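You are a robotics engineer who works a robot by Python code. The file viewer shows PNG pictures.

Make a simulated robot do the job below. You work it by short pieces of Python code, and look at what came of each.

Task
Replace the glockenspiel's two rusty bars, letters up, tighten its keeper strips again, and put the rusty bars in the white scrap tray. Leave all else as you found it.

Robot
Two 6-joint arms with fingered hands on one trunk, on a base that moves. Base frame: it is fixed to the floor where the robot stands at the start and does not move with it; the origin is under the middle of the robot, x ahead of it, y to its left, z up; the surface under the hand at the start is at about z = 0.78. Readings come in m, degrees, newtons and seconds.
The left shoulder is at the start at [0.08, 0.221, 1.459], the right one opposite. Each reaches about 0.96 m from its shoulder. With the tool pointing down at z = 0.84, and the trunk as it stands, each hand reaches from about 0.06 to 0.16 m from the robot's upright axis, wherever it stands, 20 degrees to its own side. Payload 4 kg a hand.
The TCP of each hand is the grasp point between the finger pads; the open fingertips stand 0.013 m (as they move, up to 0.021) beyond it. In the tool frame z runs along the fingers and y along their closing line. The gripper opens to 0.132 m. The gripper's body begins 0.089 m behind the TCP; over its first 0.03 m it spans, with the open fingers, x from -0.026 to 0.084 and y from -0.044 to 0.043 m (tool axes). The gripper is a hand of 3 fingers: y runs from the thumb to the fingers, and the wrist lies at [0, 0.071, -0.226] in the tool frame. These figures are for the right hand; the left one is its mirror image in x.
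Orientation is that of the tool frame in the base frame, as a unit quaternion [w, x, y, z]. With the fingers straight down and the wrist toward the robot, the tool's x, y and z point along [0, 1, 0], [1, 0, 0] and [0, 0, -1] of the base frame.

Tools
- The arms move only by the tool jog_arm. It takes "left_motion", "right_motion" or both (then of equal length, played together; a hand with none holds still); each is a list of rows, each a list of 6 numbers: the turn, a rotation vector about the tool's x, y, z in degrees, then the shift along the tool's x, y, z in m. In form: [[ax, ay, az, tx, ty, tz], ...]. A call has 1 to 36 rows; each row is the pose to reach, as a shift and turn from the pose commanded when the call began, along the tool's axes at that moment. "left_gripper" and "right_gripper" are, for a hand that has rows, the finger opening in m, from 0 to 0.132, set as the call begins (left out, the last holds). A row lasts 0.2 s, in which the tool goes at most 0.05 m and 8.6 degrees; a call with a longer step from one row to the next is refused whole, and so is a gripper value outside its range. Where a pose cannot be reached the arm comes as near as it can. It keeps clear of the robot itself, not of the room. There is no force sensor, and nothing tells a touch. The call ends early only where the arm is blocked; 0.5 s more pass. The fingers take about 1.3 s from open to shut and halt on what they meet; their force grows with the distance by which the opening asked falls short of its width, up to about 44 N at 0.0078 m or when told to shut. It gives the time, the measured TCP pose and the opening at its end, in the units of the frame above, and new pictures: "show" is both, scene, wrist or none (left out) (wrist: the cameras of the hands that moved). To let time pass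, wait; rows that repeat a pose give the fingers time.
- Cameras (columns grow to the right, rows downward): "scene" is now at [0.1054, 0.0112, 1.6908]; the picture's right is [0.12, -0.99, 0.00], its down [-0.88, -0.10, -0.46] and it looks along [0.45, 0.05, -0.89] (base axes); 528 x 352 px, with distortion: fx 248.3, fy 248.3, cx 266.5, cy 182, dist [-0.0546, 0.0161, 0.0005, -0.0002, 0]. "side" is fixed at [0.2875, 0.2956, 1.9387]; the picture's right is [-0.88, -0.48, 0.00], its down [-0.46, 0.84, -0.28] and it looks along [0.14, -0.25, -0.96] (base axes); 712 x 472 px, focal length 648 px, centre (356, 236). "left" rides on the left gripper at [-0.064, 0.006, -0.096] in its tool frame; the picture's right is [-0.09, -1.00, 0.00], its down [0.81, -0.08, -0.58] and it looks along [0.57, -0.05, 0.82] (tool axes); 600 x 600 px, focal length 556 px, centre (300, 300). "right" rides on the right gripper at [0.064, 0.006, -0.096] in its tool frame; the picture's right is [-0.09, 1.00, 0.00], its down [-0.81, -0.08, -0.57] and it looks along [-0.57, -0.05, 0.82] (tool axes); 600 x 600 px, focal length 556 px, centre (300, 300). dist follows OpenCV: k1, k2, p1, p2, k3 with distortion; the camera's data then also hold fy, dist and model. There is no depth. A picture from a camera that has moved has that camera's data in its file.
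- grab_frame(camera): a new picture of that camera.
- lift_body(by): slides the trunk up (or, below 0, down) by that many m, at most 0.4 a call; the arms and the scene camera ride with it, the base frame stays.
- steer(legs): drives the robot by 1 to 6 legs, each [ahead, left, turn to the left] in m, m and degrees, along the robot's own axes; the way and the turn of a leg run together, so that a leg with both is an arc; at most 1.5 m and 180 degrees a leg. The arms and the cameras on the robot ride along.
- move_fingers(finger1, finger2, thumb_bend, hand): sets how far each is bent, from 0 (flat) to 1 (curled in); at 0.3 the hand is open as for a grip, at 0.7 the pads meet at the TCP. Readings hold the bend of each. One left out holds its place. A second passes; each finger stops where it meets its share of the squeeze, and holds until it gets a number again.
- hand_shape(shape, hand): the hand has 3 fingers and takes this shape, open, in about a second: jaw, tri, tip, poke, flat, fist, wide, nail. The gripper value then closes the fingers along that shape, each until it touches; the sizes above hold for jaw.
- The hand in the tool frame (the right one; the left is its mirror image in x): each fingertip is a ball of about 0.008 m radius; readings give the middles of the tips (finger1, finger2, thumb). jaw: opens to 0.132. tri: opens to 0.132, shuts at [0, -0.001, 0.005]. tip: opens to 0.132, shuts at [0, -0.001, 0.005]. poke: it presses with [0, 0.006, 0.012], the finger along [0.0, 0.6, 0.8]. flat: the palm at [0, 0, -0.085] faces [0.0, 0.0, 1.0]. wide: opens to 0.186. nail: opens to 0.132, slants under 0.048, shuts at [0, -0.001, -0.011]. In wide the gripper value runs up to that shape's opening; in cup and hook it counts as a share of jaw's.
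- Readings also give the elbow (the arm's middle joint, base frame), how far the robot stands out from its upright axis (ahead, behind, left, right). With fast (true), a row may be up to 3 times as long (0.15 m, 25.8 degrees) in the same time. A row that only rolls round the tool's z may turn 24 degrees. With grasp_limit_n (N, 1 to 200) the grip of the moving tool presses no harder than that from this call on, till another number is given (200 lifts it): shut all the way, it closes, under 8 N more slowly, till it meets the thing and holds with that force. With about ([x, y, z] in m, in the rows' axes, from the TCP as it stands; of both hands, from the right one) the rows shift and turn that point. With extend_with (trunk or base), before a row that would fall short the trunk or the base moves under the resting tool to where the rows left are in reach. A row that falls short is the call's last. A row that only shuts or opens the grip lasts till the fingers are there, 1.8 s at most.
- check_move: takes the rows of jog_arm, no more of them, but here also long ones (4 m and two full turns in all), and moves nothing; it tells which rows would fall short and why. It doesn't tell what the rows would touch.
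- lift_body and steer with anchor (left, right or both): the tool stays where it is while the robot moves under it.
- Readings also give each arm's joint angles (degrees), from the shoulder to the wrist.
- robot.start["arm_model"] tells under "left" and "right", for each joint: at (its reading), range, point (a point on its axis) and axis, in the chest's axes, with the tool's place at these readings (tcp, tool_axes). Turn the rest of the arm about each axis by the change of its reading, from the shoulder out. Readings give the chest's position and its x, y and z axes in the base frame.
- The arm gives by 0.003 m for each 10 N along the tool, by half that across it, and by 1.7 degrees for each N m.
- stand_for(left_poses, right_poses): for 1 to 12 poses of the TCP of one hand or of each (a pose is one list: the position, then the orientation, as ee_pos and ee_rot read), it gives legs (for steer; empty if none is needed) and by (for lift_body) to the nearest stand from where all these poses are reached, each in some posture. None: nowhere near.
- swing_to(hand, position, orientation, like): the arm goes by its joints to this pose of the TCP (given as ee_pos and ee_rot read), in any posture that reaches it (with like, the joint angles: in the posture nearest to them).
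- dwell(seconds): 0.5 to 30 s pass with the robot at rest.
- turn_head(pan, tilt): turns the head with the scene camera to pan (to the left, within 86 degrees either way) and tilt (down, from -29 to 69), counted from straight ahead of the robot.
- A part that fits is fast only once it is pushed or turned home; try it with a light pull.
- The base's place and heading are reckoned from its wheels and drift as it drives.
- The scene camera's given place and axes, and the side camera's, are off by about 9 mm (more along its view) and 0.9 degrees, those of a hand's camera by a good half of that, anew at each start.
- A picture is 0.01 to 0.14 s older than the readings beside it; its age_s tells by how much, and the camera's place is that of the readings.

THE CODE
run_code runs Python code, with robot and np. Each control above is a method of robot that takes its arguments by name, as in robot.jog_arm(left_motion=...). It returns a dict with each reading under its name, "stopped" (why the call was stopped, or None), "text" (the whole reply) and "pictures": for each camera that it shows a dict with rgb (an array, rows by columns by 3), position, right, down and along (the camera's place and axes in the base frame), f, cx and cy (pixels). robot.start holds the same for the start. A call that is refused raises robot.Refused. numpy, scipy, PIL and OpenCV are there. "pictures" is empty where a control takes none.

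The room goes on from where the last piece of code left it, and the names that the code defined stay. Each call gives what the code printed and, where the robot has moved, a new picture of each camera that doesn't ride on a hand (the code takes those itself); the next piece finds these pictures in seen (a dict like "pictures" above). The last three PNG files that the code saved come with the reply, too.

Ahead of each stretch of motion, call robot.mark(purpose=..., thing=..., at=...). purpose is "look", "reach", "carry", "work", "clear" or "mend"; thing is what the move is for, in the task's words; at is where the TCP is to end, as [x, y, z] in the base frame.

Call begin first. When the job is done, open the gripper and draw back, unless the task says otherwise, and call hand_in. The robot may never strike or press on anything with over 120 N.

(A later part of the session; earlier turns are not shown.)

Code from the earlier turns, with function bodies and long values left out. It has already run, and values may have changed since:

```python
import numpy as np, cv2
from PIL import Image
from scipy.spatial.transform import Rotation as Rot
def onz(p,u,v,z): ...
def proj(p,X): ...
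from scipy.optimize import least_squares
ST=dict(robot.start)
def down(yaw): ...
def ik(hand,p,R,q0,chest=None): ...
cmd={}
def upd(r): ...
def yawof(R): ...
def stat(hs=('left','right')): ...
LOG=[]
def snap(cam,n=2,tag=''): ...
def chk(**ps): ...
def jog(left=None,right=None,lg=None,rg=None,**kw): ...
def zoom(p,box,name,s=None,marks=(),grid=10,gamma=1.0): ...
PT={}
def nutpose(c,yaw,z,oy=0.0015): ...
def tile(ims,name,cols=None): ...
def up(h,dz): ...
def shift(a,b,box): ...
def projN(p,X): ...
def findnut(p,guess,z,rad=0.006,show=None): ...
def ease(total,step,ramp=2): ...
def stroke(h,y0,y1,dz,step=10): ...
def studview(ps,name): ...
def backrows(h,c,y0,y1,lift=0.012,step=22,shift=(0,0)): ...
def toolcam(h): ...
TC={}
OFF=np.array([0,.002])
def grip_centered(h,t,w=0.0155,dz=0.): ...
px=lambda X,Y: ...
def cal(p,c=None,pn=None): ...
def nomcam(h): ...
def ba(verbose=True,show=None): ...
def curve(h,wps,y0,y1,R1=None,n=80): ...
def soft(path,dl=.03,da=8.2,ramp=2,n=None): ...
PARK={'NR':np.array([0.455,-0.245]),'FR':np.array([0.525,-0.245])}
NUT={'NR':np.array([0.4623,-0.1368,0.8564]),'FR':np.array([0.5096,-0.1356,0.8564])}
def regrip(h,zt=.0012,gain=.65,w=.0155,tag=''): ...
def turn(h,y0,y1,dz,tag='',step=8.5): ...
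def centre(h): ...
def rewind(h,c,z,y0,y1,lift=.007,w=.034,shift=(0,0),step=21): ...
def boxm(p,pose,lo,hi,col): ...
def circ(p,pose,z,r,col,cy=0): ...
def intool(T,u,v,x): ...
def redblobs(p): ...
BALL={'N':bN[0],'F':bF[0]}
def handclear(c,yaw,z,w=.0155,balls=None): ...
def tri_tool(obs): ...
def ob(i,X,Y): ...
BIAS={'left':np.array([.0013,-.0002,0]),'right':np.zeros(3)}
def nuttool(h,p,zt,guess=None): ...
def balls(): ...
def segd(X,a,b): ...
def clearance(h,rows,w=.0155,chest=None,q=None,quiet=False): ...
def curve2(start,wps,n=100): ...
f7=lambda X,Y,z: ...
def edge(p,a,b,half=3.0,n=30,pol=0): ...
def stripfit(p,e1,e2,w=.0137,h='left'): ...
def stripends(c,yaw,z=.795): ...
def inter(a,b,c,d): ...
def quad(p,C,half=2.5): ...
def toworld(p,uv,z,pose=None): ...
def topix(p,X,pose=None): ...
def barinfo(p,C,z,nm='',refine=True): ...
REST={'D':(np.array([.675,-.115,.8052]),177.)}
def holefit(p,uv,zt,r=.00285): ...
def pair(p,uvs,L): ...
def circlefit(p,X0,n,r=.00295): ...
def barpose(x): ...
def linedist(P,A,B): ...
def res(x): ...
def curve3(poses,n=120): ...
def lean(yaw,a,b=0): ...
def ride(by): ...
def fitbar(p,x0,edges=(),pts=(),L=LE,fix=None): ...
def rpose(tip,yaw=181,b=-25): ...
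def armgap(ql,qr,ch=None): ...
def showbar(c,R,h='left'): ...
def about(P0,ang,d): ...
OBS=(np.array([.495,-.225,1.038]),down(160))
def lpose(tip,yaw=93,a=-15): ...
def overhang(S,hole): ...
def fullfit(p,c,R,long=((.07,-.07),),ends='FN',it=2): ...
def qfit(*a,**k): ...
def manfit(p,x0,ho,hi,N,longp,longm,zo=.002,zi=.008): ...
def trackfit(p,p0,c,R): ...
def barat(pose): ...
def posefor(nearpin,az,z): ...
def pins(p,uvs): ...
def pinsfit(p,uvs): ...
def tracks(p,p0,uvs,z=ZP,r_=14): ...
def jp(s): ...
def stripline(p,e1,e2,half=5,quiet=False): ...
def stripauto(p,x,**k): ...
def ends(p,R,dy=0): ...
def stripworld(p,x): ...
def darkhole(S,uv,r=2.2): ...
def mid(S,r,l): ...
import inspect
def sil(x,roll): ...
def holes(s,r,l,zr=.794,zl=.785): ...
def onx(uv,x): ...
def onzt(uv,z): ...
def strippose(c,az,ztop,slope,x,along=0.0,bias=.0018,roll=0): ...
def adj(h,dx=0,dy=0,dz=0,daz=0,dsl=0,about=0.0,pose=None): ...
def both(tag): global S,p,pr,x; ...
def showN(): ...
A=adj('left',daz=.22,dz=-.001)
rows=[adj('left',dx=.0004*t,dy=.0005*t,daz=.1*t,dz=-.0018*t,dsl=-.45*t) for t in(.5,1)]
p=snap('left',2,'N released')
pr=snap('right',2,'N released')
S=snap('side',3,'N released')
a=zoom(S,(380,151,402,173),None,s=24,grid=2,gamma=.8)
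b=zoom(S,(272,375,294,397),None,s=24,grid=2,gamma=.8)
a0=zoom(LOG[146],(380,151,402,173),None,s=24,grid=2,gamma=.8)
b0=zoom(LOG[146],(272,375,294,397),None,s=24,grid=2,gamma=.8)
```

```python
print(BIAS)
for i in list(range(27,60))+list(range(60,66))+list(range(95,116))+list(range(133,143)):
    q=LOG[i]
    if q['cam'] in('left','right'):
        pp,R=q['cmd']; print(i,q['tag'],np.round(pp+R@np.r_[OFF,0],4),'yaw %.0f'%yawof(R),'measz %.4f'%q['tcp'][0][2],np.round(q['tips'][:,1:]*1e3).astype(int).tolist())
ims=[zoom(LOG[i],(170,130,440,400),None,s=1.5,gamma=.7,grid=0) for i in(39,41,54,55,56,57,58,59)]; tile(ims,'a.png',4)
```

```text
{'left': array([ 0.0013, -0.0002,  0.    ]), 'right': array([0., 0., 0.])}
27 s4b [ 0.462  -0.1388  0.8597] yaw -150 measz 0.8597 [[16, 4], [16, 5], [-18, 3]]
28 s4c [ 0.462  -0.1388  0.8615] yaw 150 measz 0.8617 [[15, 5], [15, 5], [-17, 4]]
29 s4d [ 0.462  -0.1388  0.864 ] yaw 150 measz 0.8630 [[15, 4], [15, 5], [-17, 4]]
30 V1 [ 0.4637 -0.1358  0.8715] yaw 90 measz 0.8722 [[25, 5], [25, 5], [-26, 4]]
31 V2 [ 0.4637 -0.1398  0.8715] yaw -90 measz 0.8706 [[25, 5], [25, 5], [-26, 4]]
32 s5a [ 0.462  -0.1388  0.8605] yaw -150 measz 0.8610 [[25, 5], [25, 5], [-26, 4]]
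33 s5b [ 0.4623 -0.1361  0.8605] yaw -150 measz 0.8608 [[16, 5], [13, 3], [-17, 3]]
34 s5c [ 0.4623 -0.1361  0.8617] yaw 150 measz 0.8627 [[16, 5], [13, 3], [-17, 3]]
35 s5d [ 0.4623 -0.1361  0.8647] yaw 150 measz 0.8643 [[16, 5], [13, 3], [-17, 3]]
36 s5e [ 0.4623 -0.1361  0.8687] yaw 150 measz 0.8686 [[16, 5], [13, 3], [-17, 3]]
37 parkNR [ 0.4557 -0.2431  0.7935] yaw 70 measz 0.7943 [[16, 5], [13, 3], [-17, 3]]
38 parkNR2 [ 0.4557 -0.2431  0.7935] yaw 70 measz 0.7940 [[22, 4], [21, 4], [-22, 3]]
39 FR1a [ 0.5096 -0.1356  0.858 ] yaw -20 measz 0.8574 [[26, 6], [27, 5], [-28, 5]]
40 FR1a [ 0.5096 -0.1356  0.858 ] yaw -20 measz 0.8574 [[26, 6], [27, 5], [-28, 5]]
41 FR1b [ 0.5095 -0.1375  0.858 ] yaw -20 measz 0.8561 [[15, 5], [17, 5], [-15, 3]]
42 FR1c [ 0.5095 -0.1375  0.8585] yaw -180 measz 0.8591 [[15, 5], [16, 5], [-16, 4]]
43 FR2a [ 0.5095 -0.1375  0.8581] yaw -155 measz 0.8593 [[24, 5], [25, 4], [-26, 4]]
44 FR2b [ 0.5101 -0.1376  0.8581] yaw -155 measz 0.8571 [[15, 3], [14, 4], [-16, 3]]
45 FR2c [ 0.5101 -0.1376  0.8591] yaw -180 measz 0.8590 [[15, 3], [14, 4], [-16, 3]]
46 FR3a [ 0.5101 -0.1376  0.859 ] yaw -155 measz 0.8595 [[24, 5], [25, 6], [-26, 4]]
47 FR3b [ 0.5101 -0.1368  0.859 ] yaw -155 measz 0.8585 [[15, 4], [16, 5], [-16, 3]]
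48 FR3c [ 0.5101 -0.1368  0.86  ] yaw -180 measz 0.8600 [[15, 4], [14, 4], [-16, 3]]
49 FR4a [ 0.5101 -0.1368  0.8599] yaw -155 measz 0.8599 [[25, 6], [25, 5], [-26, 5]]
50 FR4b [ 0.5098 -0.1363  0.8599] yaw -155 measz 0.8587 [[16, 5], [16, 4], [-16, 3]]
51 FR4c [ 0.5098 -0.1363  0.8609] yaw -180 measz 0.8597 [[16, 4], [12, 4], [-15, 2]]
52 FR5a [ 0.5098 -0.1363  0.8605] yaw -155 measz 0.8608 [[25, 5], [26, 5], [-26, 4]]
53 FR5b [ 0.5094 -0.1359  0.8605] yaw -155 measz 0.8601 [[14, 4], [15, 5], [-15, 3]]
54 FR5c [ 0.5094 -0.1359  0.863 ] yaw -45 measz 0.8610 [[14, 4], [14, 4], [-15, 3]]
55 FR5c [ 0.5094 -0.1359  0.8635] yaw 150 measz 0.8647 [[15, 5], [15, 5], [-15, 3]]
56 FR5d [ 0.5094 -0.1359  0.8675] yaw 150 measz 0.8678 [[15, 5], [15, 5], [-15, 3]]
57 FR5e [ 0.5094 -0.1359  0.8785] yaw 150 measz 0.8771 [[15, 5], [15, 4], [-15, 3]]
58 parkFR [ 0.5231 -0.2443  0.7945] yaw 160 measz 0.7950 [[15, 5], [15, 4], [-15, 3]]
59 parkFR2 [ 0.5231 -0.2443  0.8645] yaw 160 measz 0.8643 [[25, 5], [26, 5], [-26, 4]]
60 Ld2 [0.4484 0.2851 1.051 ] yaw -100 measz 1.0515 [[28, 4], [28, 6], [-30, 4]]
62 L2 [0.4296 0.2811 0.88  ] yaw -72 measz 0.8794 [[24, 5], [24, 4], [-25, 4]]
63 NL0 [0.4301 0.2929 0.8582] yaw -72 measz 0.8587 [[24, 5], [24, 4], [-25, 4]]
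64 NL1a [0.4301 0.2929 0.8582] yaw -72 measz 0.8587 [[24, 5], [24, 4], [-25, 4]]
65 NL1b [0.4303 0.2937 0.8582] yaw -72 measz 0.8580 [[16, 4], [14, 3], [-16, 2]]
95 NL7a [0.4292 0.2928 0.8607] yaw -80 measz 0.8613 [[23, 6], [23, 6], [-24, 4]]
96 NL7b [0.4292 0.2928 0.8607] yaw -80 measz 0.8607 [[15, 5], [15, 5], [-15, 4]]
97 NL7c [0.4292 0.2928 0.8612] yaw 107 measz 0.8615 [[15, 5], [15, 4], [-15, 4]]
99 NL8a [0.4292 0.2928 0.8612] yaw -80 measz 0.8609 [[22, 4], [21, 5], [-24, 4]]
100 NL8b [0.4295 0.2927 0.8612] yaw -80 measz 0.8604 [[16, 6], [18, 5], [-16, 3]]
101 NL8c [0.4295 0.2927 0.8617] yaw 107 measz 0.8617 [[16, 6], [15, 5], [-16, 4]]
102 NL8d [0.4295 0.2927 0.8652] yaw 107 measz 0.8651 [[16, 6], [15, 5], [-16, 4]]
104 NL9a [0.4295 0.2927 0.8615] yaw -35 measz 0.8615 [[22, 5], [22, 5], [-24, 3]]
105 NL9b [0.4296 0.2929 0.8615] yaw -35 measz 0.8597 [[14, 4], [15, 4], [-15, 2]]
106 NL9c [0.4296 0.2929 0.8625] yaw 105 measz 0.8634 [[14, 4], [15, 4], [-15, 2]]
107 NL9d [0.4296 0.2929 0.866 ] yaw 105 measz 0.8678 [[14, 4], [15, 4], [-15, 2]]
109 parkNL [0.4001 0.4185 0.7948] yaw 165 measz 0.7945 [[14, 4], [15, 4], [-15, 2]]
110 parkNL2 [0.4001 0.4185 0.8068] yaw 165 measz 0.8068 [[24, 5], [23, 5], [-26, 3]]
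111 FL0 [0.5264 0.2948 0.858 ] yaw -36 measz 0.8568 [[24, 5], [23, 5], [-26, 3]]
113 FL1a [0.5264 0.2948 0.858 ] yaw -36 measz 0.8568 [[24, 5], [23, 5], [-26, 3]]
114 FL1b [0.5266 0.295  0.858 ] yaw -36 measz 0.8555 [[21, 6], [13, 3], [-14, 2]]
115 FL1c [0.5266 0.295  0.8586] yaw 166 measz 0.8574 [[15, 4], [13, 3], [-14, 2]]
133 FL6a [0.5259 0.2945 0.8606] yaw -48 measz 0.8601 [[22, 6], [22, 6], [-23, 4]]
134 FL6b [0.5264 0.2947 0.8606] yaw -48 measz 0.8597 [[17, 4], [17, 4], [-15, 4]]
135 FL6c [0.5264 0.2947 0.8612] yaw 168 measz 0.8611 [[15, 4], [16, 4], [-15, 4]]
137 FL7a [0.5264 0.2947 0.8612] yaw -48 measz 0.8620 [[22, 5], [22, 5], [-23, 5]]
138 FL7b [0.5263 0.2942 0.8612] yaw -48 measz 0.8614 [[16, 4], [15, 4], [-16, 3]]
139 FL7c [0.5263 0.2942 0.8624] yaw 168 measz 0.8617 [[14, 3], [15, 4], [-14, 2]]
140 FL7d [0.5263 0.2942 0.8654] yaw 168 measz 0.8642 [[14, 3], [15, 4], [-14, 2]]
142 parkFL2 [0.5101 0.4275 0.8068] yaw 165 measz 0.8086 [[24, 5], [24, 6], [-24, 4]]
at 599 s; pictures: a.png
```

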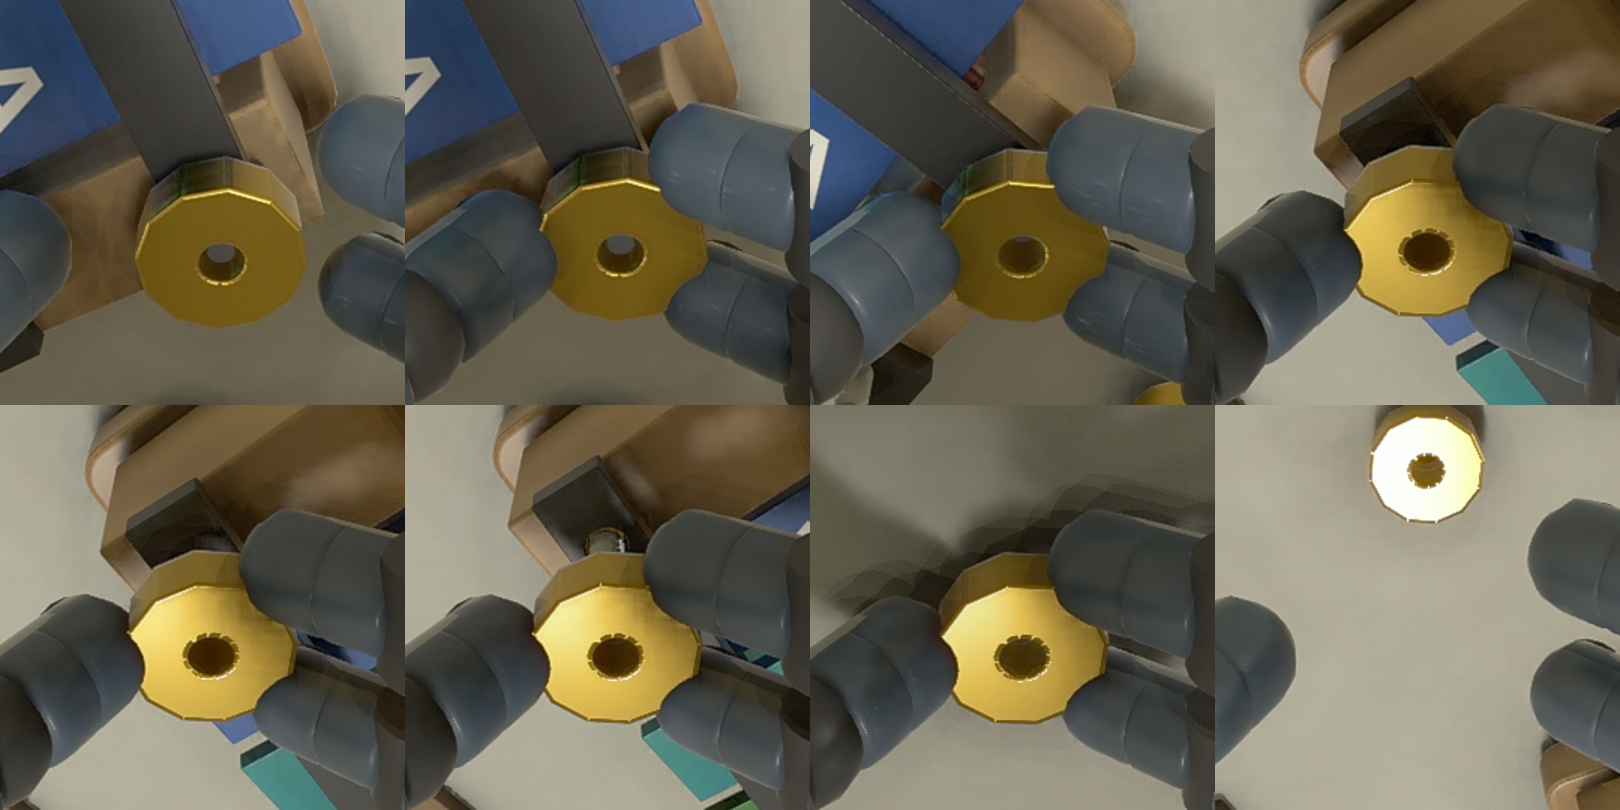

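```python
ch0=np.array(ST['chest position']); q=np.array(ST['right_joint angles'])
for z in np.linspace(ch0[2],1.5765,7):
    q,e=ik('right',*cmd['right'],q,np.r_[ch0[:2],z]); print(round(z,3),np.round(q),round(e,2))
CH=np.r_[ch0[:2],1.5765]; by=1.5765-ch0[2]
ql=np.array(ST['left_joint angles'])
qg,e=ik('left',*nutpose(PARK['FL'],165,.83,OFF[1]),LOG[142].get('q',[0,20,0,50,0,-20,150]),CH); print(np.round(qg),e)
# left hand anchored instead?
q=ql.copy()
for z in np.linspace(ch0[2],1.5765,5):
    q,e=ik('left',*cmd['left'],q,np.r_[ch0[:2],z]); print('L',round(z,3),np.round(q),round(e,2))
print(BALL,PT['holeN'],PT['holeF'],balls())
```

```text
1.256 [  -4.    8.    0.  129.  -15.  -98. -164.] 0.0
1.309 [  -4.    3.    0.  124.  -15.  -89. -161.] 0.0
1.363 [  -4.   -1.    0.  118.  -15.  -80. -159.] 0.0
1.416 [  -4.   -4.    0.  112.  -16.  -71. -156.] 0.0
1.47 [  -4.   -5.    0.  104.  -17.  -63. -154.] 0.0
1.523 [  -4.   -4.    0.   95.  -19.  -54. -151.] 0.0
1.576 [  -4.   -3.    0.   84.  -21.  -46. -147.] 0.0
[ 32.  15.   0.  52.  41. -45. 109.] 1.783415298414036e-11
L 1.256 [ -28.    3.    0.  129.  -21.  -97. -158.] 0.0
L 1.336 [ -28.   -4.    0.  121.  -21.  -83. -153.] 0.0
L 1.416 [ -28.   -7.    0.  110.  -23.  -70. -148.] 0.0
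L 1.496 [ -28.   -7.    0.   97.  -25.  -58. -142.] 0.0
L 1.576 [ -28.   -4.    0.   80.  -30.  -46. -133.] 0.0
{'N': array([0.4532, 0.3587, 0.994 ]), 'F': array([0.4982, 0.3612, 0.9937])} [0.4457 0.3498 0.8346] [0.5053 0.351  0.8345] [(207.9, 396.6), (234.4, 411.7)]
at 599 s; pictures: none, as the robot has not moved
```

```python
for nm,uv in(('FR',(207,135)),('NR',(398,51))): print(nm,toworld(pr,uv,.7932),PARK[nm])
robot.mark(purpose='reach',thing='far right thumb nut',at=[.5233,-.2438,.7945])
r=upd(robot.lift_body(by=float(by),anchor='right')); cmd['left']=(cmd['left'][0]+[0,0,by],cmd['left'][1])
stat()
upd(robot.hand_shape(shape='jaw',hand='right'))
pr=snap('right',2,'pre FR'); Image.fromarray(pr['rgb']).save('a.png'); stat(['right'])
```

```text
FR [ 0.5225 -0.2432  0.7932] [ 0.5233 -0.2438]
NR [ 0.4541 -0.2406  0.7932] [ 0.4549 -0.243 ]
left p [0.443  0.0786 1.1755] yaw -175.5 z [-0.0015  0.0396 -0.9992] w 0.0248 bend [0.68, 0.68, 0.48] q [-28.4, 1.8, 0.0, 129.9, -22.3, -96.6, -157.6]
    meas-cmd mm [-2.   1.3 -3.3] deg [ 0.2 -0.1  0.1]
right p [ 0.4961 -0.2254  0.8841] yaw 160.0 z [-0.0016 -0.0011 -1.    ] w 0.1402 bend [0.24, 0.24, 0.26] q [-3.4, -3.3, 0.0, 84.6, -21.0, -45.6, -146.7]
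    meas-cmd mm [ 1.1 -0.4 -0.9] deg [-0.1  0.1  0. ]
t 604.3 chest [0.0024, -0.001, 1.5771] base [0.0001, -0.0014, -0.0]
right p [ 0.4962 -0.2253  0.8845] yaw 160.0 z [-0.0016 -0.0011 -1.    ] w 0.1312 bend [0.29, 0.3, 0.3] q [-3.4, -3.3, 0.0, 84.7, -21.0, -45.6, -146.7]
    meas-cmd mm [ 1.2 -0.3 -0.5] deg [-0.1  0.1  0. ]
t 605.2 chest [0.0024, -0.0011, 1.5771] base [0.0001, -0.0014, -0.0]
at 605 s; pictures: scene, side, a.png
```

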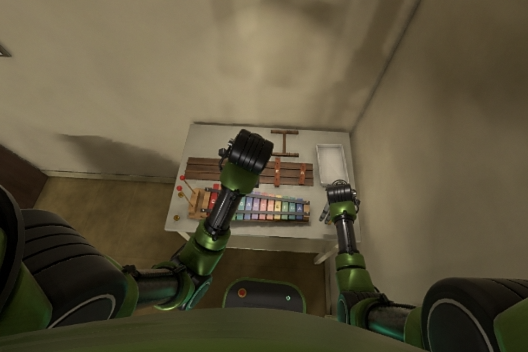

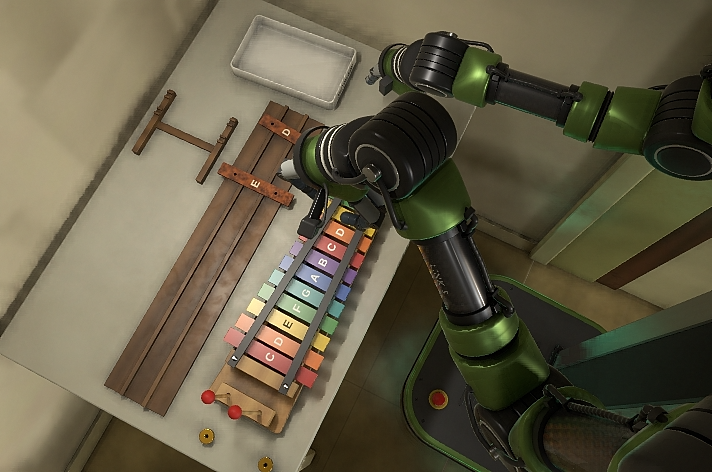

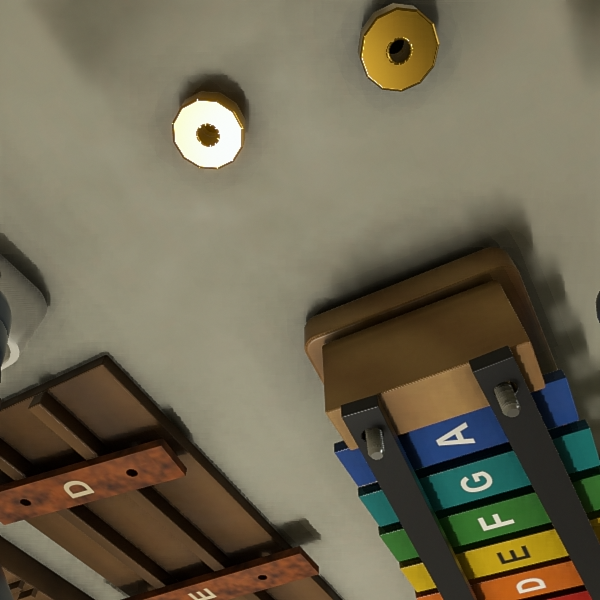

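```python
c0=np.array([.5228,-.2435])
G=nutpose(c0,160,.7948,OFF[1])
path=curve3([cmd['right'],nutpose(c0+[-.006,.004],160,.85,OFF[1]),nutpose(c0,160,.82,OFF[1]),G])
rows=soft(path,dl=.016,da=8,ramp=2); print(len(rows))
jog(right=rows,rg=.034,grasp_limit_n=25)
pa,pb=regrip('right',zt=.0015,gain=.9,w=.0155,tag='FRpick')
stat(['right']); print(np.round(pb['tips']*1e3,1).tolist())
studview([pa,pb],'a.png')
```

```text
9
Traceback (most recent call last):
  File "code209", line 6, in <module>
    pa,pb=regrip('right',zt=.0015,gain=.9,w=.0155,tag='FRpick')
          ~~~~~~^^^^^^^^^^^^^^^^^^^^^^^^^^^^^^^^^^^^^^^^^^^^^^^
  File "code44", line 4, in regrip
    e=t[:2]-OFF; assert s>.55 and np.linalg.norm(e)<.006,(t,s)
                        ^^^^^^^^^^^^^^^^^^^^^^^^^^^^^^^^
AssertionError: (array([-0.0073,  0.004 ,  0.0015]), np.float64(0.011566739329651476))
at 607 s; pictures: scene, side
```

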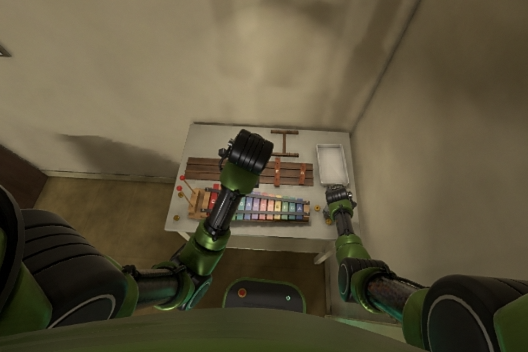

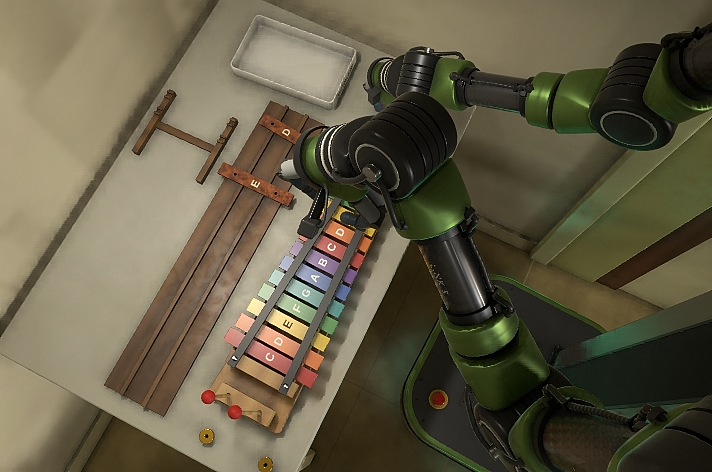

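```python
Image.fromarray(LOG[-1]['rgb']).save('a.png'); stat(['right']); print(cmd['right'], G)
```

```text
right p [ 0.5263 -0.2444  0.7945] yaw 160.0 z [-0.0016 -0.0011 -1.    ] w 0.0322 bend [0.6, 0.6, 0.61] q [-0.2, 8.2, 0.0, 54.7, -28.9, -27.5, -138.2]
    meas-cmd mm [ 1.6 -0.2 -0.3] deg [-0.1  0.1  0. ]
t 607.5 chest [0.0027, -0.0011, 1.5771] base [0.0001, -0.0014, -0.0]
(array([ 0.5247, -0.2442,  0.7948]), array([[-0.342 , -0.9397,  0.    ],
       [-0.9397,  0.342 ,  0.    ],
       [-0.    ,  0.    , -1.    ]])) (array([ 0.5247, -0.2442,  0.7948]), array([[-0.342 , -0.9397,  0.    ],
       [-0.9397,  0.342 ,  0.    ],
       [ 0.    ,  0.    , -1.    ]]))
at 607 s; pictures: a.png
```

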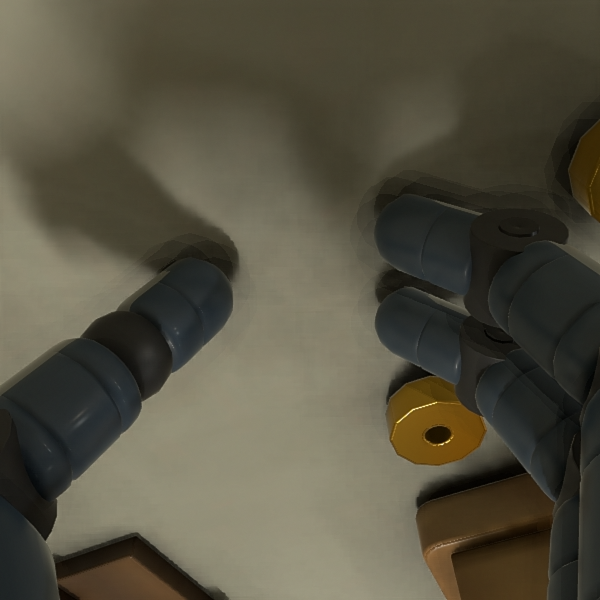

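```python
pq=LOG[-1]
print('nut',toworld(pq,(437.5,434.5),.7932),'width',np.linalg.norm(toworld(pq,(390,428),.7932)-toworld(pq,(486,430),.7932)))
for uv in[(418,512),(525,474),(424,548)]: print(uv,toworld(pq,uv,.781),toworld(pq,uv,.795))
zoom(pq,(360,350,560,550),'a.png',gamma=.7)
S=snap('side',2); print(np.round(topix(pq,[.4541,-.2406,.7932])))
sc=snap('scene',3); zoom(sc,(280,180,360,240),'b.png',gamma=.7)
```

```text
nut [ 0.5117 -0.189   0.7932] width 0.025012763038103382
(418, 512) [ 0.5308 -0.1408  0.781 ] [ 0.5264 -0.1616  0.795 ]
(525, 474) [ 0.4943 -0.1454  0.781 ] [ 0.4945 -0.1657  0.795 ]
(424, 548) [ 0.5356 -0.1195  0.781 ] [ 0.5307 -0.143   0.795 ]
[651. 177.]
at 607 s; pictures: a.png, b.png
```

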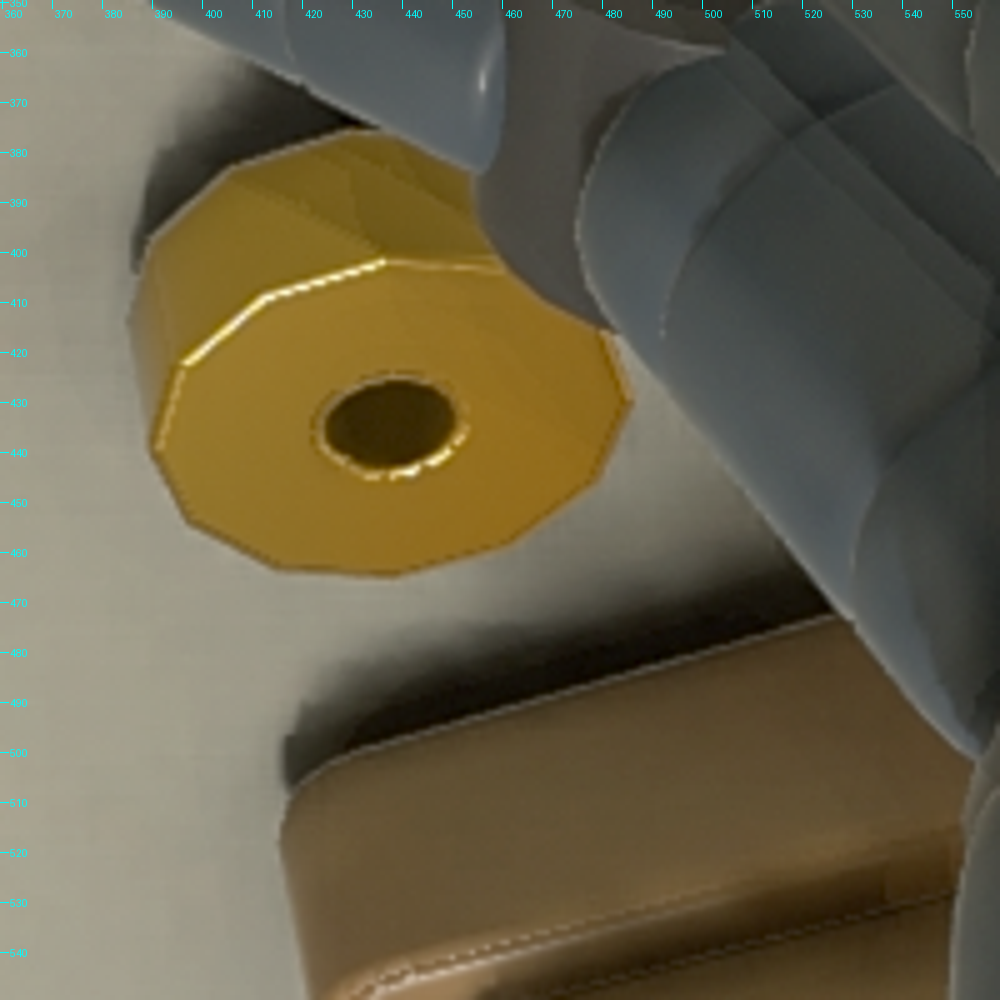

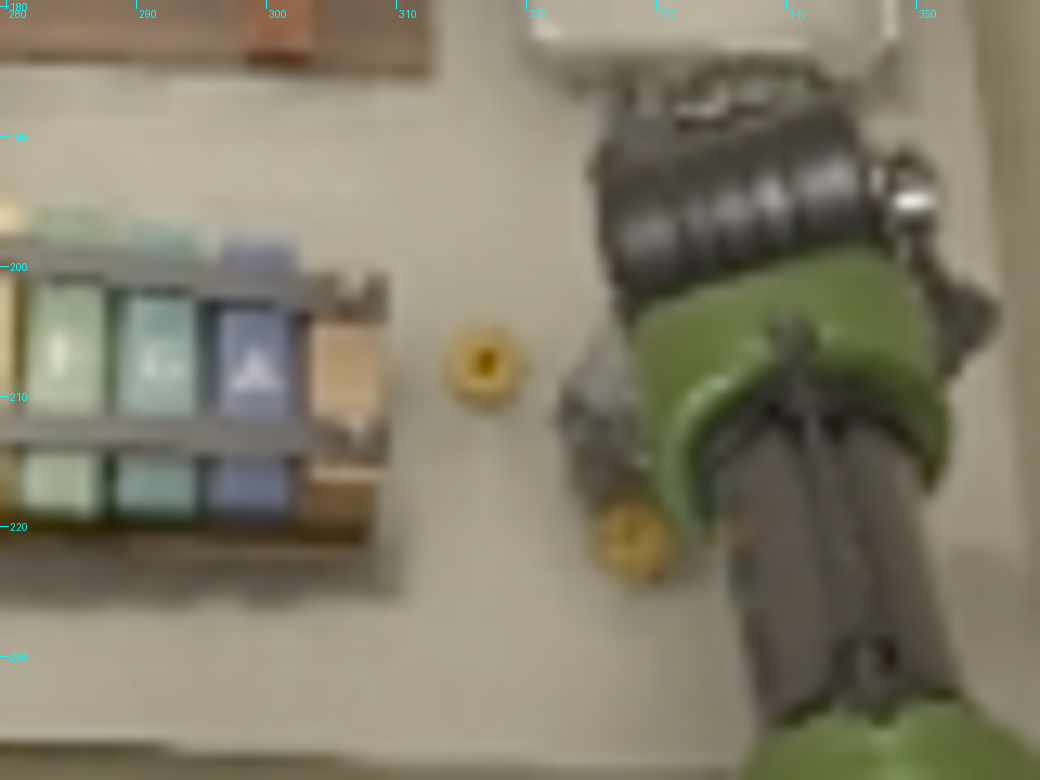

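```python
c0=np.array([.5117,-.189])
robot.mark(purpose='mend',thing='far right thumb nut',at=[.5137,-.189,.7948])
P0=centre('right')
path=curve3([cmd['right'],nutpose(P0[:2]+[-.001,.003],161,.813,OFF[1]),nutpose((P0[:2]+c0)/2,168,.824,OFF[1]),nutpose(c0,175,.813,OFF[1])])
rows=soft(path,dl=.02,da=6,ramp=2); print(len(rows)); r=chk(right=rows+[nutpose(c0,175,.7945,OFF[1])])
jog(right=rows)
pa=snap('right',2,'FR over'); t,uv,sc_=nuttool('right',pa,.813-.7932); print(t,uv,sc_); stat(['right']); print(np.round(pa['tips']*1e3,1).tolist())
zoom(pa,(150,100,450,400),'a.png',gamma=.7,marks=[uv],grid=20)
```

```text
6
every row is in reach
right fingertips at the last pose, as now bent (base frame): [[0.49, -0.198, 0.79], [0.492, -0.175, 0.79], [0.539, -0.191, 0.791]]
[0.0006 0.0025 0.0198] [312.5706 249.197 ] 0.9526241080505261
right p [ 0.5154 -0.1894  0.8146] yaw 175.0 z [-0.0015 -0.0014 -1.    ] w 0.0336 bend [0.6, 0.6, 0.6] q [-6.0, 3.9, 0.0, 64.0, -14.7, -29.2, -158.7]
    meas-cmd mm [ 1.7 -0.2  1.6] deg [-0.1  0.1 -0. ]
t 609.2 chest [0.0026, -0.001, 1.5771] base [0.0001, -0.0014, -0.0]
[[12.2, 25.4, 5.6], [-12.2, 24.4, 4.9], [0.0, -25.4, 4.0]]
at 609 s; pictures: scene, side, a.png
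```

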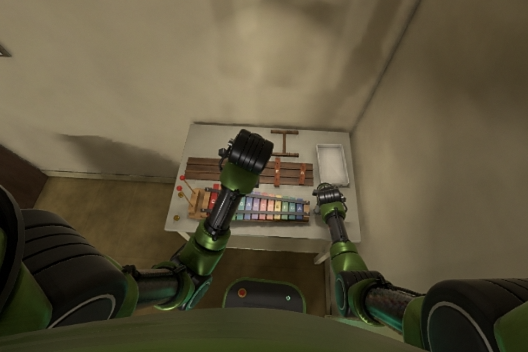

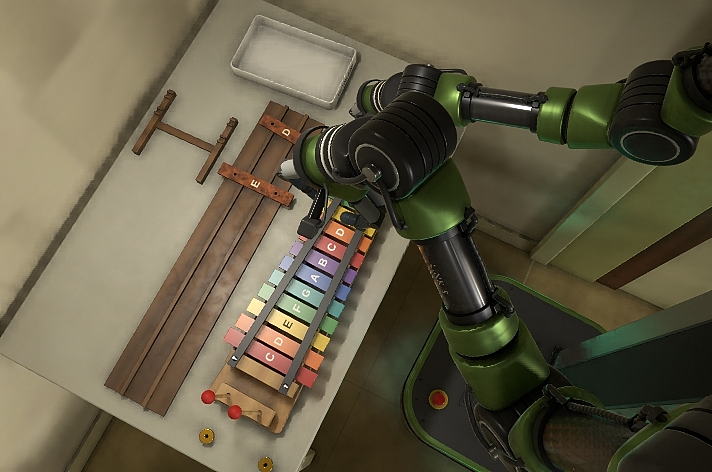

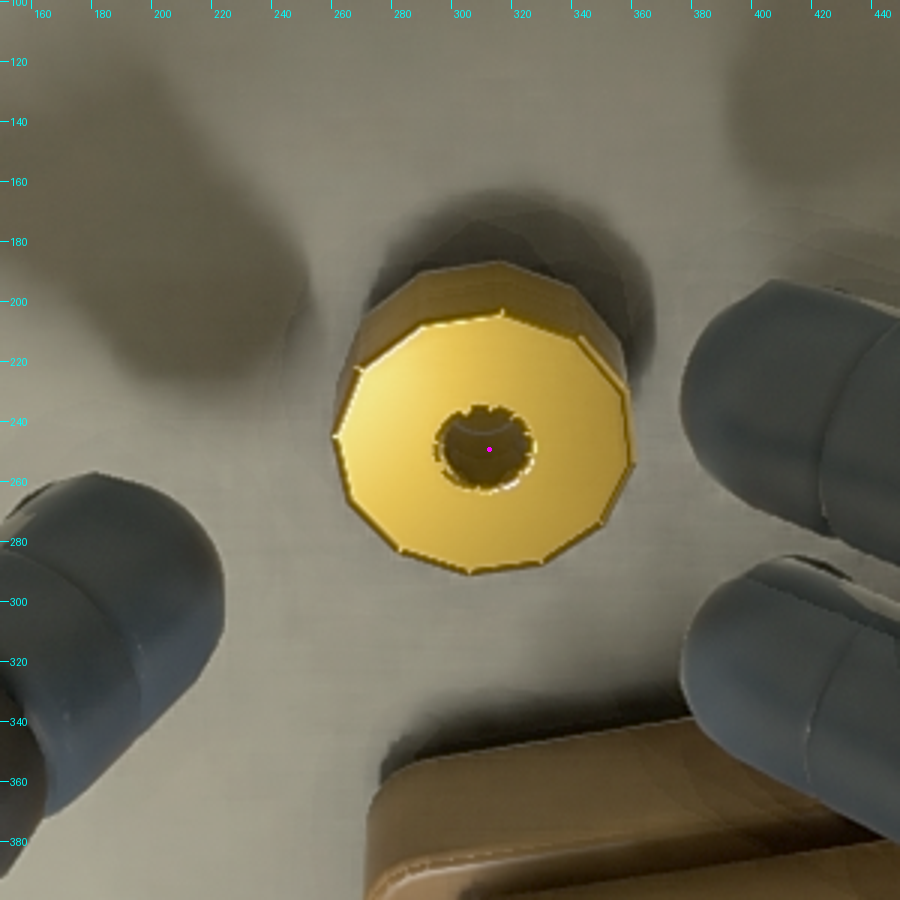

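```python
robot.mark(purpose='reach',thing='far right thumb nut',at=[.5137,-.189,.7948])
jog(right=[nutpose(c0,175,z,OFF[1]) for z in(.809,.803,.798,.7955,.7948)])
pa,pb=regrip('right',zt=.0015,gain=.8,w=.0155,tag='FRpick')
stat(['right']); print(np.round(pb['tips']*1e3,1).tolist())
tile([zoom(q,(170,130,440,400),None,s=2,gamma=.7,grid=20) for q in(pa,pb,LOG[58])],'a.png')
```

```text
FRpick seen [0.5 2.3] -> held [-0.3  3.3] w 0.0184 centre [ 0.5114 -0.1894  0.7948]
right p [ 0.516  -0.1896  0.7935] yaw 174.9 z [ 0.  0. -1.] w 0.0184 bend [0.65, 0.66, 0.65] q [-6.0, 5.8, 0.0, 57.9, -16.8, -25.2, -156.2]
    meas-cmd mm [ 2.6 -0.  -1.3] deg [ 0.   0.  -0.1]
t 612.0 chest [0.0028, -0.001, 1.5771] base [0.0001, -0.0014, -0.0]
[[12.5, 17.0, 5.6], [-11.9, 16.3, 5.4], [0.3, -15.0, 1.8]]
at 612 s; pictures: scene, side, a.png
```

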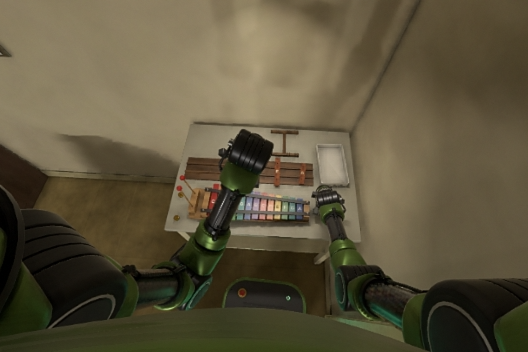

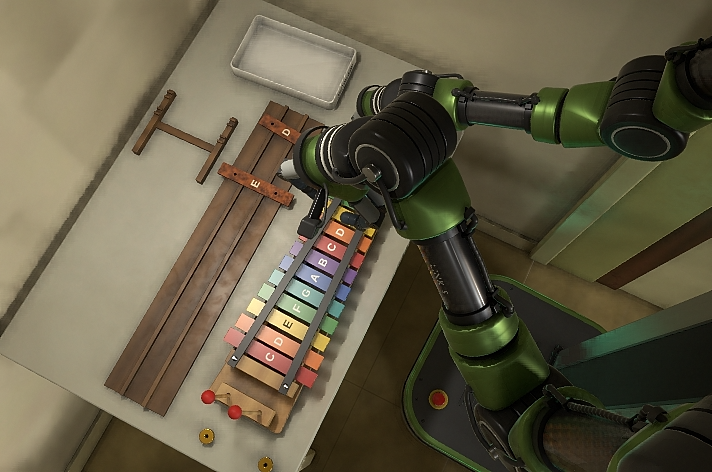

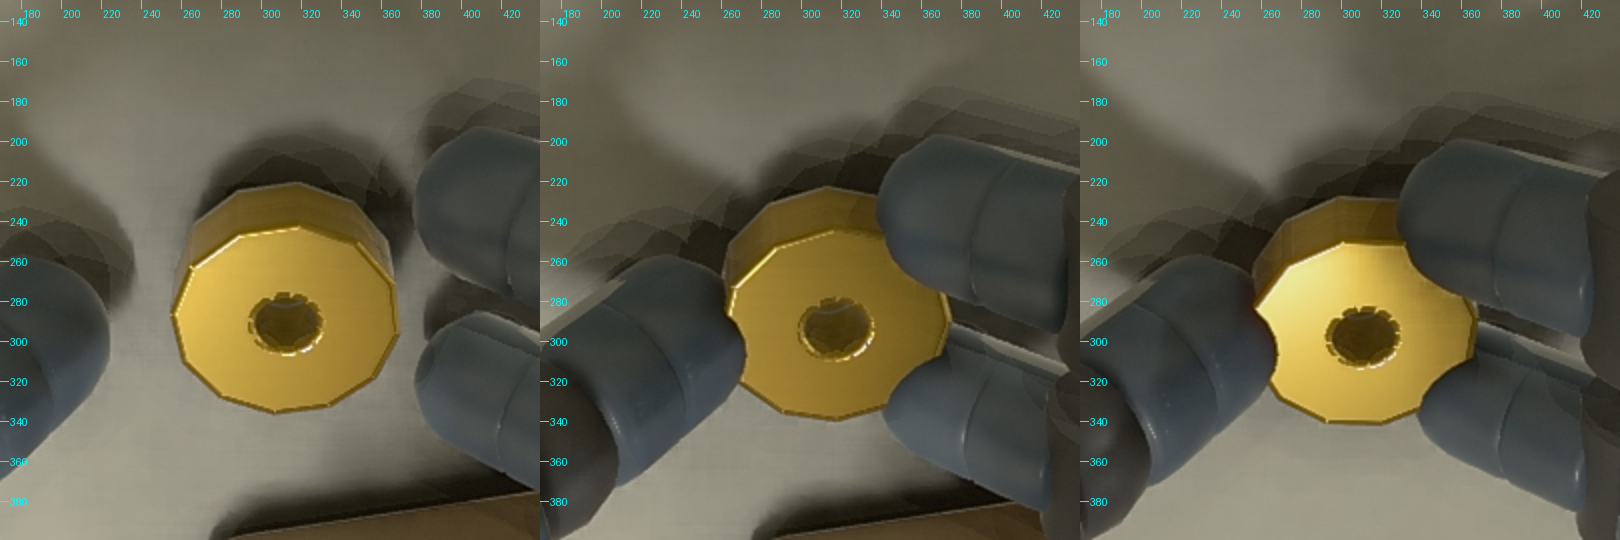

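```python
cFR=np.array([.5094,-.1359]); YF=178
robot.mark(purpose='carry',thing='far right thumb nut',at=[.5114,-.136,.862])
P0=centre('right')
path=curve3([cmd['right'],nutpose(P0[:2],175,.83,OFF[1]),nutpose(P0[:2]+[0,.008],176,.872,OFF[1]),nutpose(cFR+[0,-.012],177,.884,OFF[1]),nutpose(cFR,YF,.879,OFF[1])])
rows=soft(path,dl=.022,da=6,ramp=2); print(len(rows))
jog(right=rows)
pa=snap('right',3,'FR hover'); stat(['right']); print(np.round(pa['tips']*1e3,1).tolist()); print(nuttool('right',pa,.0012))
zoom(pa,(230,170,400,350),'a.png',gamma=.7,grid=10); Image.fromarray(pa['rgb']).save('b.png')
```

```text
8
right p [ 0.5141 -0.1359  0.8777] yaw 177.7 z [-0.0029 -0.0028 -1.    ] w 0.0178 bend [0.65, 0.66, 0.65] q [-13.8, 0.4, 0.0, 79.6, -15.5, -42.1, -156.0]
    meas-cmd mm [ 2.7  0.1 -1.3] deg [-0.2  0.2 -0.3]
t 614.2 chest [0.0026, -0.0009, 1.5771] base [0.0001, -0.0014, -0.0]
[[11.6, 16.5, 4.9], [-12.5, 15.0, 4.6], [-0.2, -14.9, 2.6]]
(array([0.    , 0.0026, 0.0012]), array([315.1789, 294.8427]), np.float64(0.9664311629939918))
at 614 s; pictures: scene, side, a.png, b.png
```

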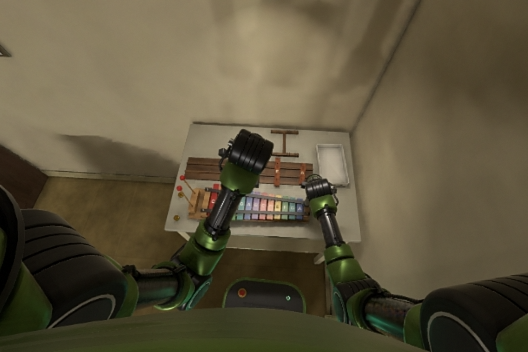

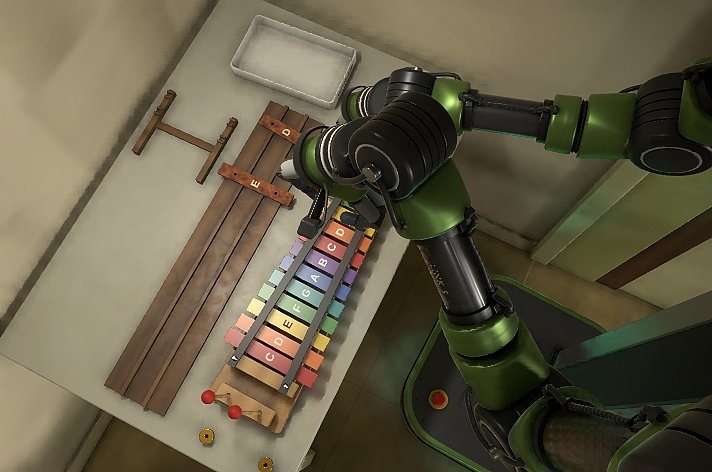

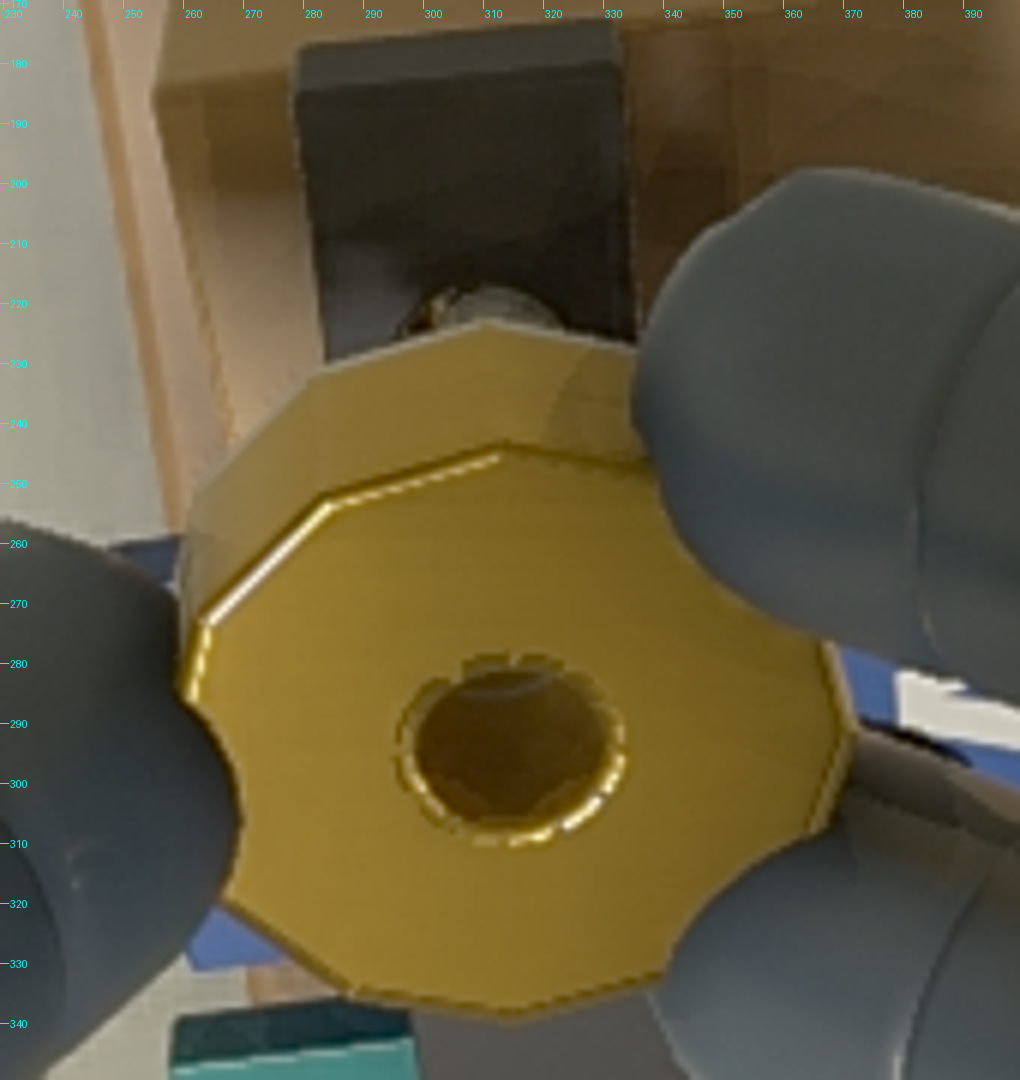

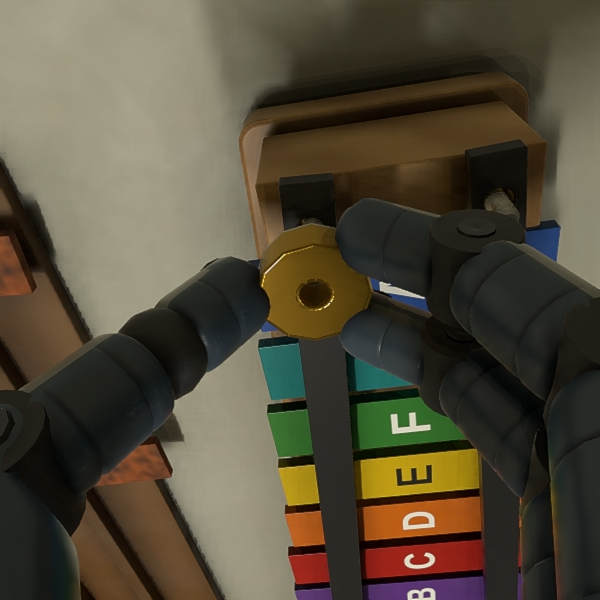

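```python
def nutmodel(v,Rn,T):
    Q=Rot.from_rotvec([v[3],v[4],0]).as_matrix(); k=v[5]+np.arange(12)*np.pi/6
    ring=np.c_[np.cos(k),np.sin(k),0*k]*Rn
    return v[:3]+(ring+[0,0,.0005])@Q.T, v[:3]+(ring+[0,0,T])@Q.T, Q[:,2]
def fitnutV(h,top,bot,hole,Rn=.012,T=.009,free=False):
    c=TC[h]
    def res(u):
        v=u[:6]; a,b,_=nutmodel(v,Rn,u[6] if free else T); A,B=projN(c,a),projN(c,b); r=[]
        for q in top: r+=list(A[np.argmin(np.linalg.norm(A-q,axis=1))]-q)
        for q in bot: r+=list(B[np.argmin(np.linalg.norm(B-q,axis=1))]-q)
        return np.r_[r,proj(c,v[:3])-hole,(u[6]-T)*(0 if free else 1e3)]
    X=onz(c,*hole,.0015)
    s=min((least_squares(res,np.r_[X,0,0,ph,T],x_scale=[.001]*3+[.05]*3+[.001]) for ph in np.radians([0,8,15,22])),key=lambda s:s.cost)
    print('nut top',np.round(s.x[:3]*1e3,2),'tilt',np.round(np.degrees(s.x[3:5]),1),'T',round(s.x[6]*1e3,2),'rms',round(np.sqrt(2*s.cost/len(s.fun)),2)); return s.x
top=[(313,243.5),(283.5,252),(262.5,272.5),(372.5,293.5),(314,339.5),(286.5,336)]; bot=[(311,222.5),(281,232),(261.5,252)]
v=fitnutV('right',top,bot,(314.8,294.5),free=True)
# the same nut standing level on the table, for reference
top0=[(317,203.3),(290,208.3),(268.3,222.7),(260,245),(265.3,266.3),(282.3,283.7),(306,291.3),(330.7,287.7),(351,275),(361.7,254.3),(359.3,230.3),(343.3,211)]; bot0=[(315.7,186.7),(289.7,190.3),(340,195)]
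v0=fitnutV('right',top0,bot0,(311.3,249),free=True)
c=TC['right']
for z in(.8435,.8455): 
    zt=.8777-z; print(z,np.round(onz(c,312,217.3,zt)*1e3,1))
print(np.round(toworld(pa,(312,217.3),.8455+.0013),4))
```

```text
nut top [ 3.14  2.6  -3.75] tilt [3.4 0.4] T 8.81 rms 0.69
nut top [ 2.57  2.22 15.91] tilt [0.3 0.9] T 9.18 rms 0.48
0.8435 [ 2.   2.7 34.2]
0.8455 [ 3.   2.7 32.2]
[ 0.5086 -0.1388  0.8468]
at 614 s; pictures: none, as the robot has not moved
```

```python
v=fitnutV('right',top,bot,(314.8,294.5),Rn=.0125,T=.0094)
def holdpose(cxy,yaw,ztop,v,k=1.0):
    R=down(yaw)@Rot.from_rotvec([-k*v[3],-k*v[4],0]).as_matrix(); ax=R@Rot.from_rotvec([v[3],v[4],0]).as_matrix()[:,2]
    return np.r_[cxy[:2],ztop]-ax*[.008,.008,0]-R@v[:3],R
pp,R=cmd['right']; stud=(pp+R@[-.0006,.0027,0])[:2]; print(stud)
vv=v.copy(); vv[3]-=np.radians(.3); vv[4]=0
rows=[holdpose(stud,YF,z,vv,k) for z,k in((.876,.6),(.872,1),(.869,1),(.866,1),(.8635,1),(.8615,1),(.860,1))]
jog(right=rows)
pb=snap('right',3,'FR on'); stat(['right']); print(np.round(pb['tips']*1e3,1).tolist()); print(nuttool('right',pb,.0012))
tile([zoom(q,(230,170,400,350),None,s=4,gamma=.7,grid=20) for q in(pa,pb)],'a.png')
```

```text
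nut top [0.21 2.45 0.5 ] tilt [3.5 0. ] T 9.4 rms 0.69
[ 0.5087 -0.1353]
right p [ 0.513  -0.1354  0.8622] yaw 177.8 z [-0.0551  0.0025 -0.9985] w 0.0173 bend [0.66, 0.66, 0.65] q [-13.3, 2.9, 0.0, 74.3, -13.9, -42.1, -157.1]
    meas-cmd mm [ 1.8 -0.2  1.8] deg [ 0.  -0.  -0.2]
t 616.0 chest [0.0021, -0.0005, 1.5772] base [0.0001, -0.0014, -0.0]
[[12.6, 15.0, 5.3], [-12.0, 15.9, 3.6], [-0.5, -16.3, 3.3]]
(array([-0.0006,  0.0022,  0.0012]), array([313.5281, 297.5026]), np.float64(0.9605224504854073))
at 616 s; pictures: scene, side, a.png
```

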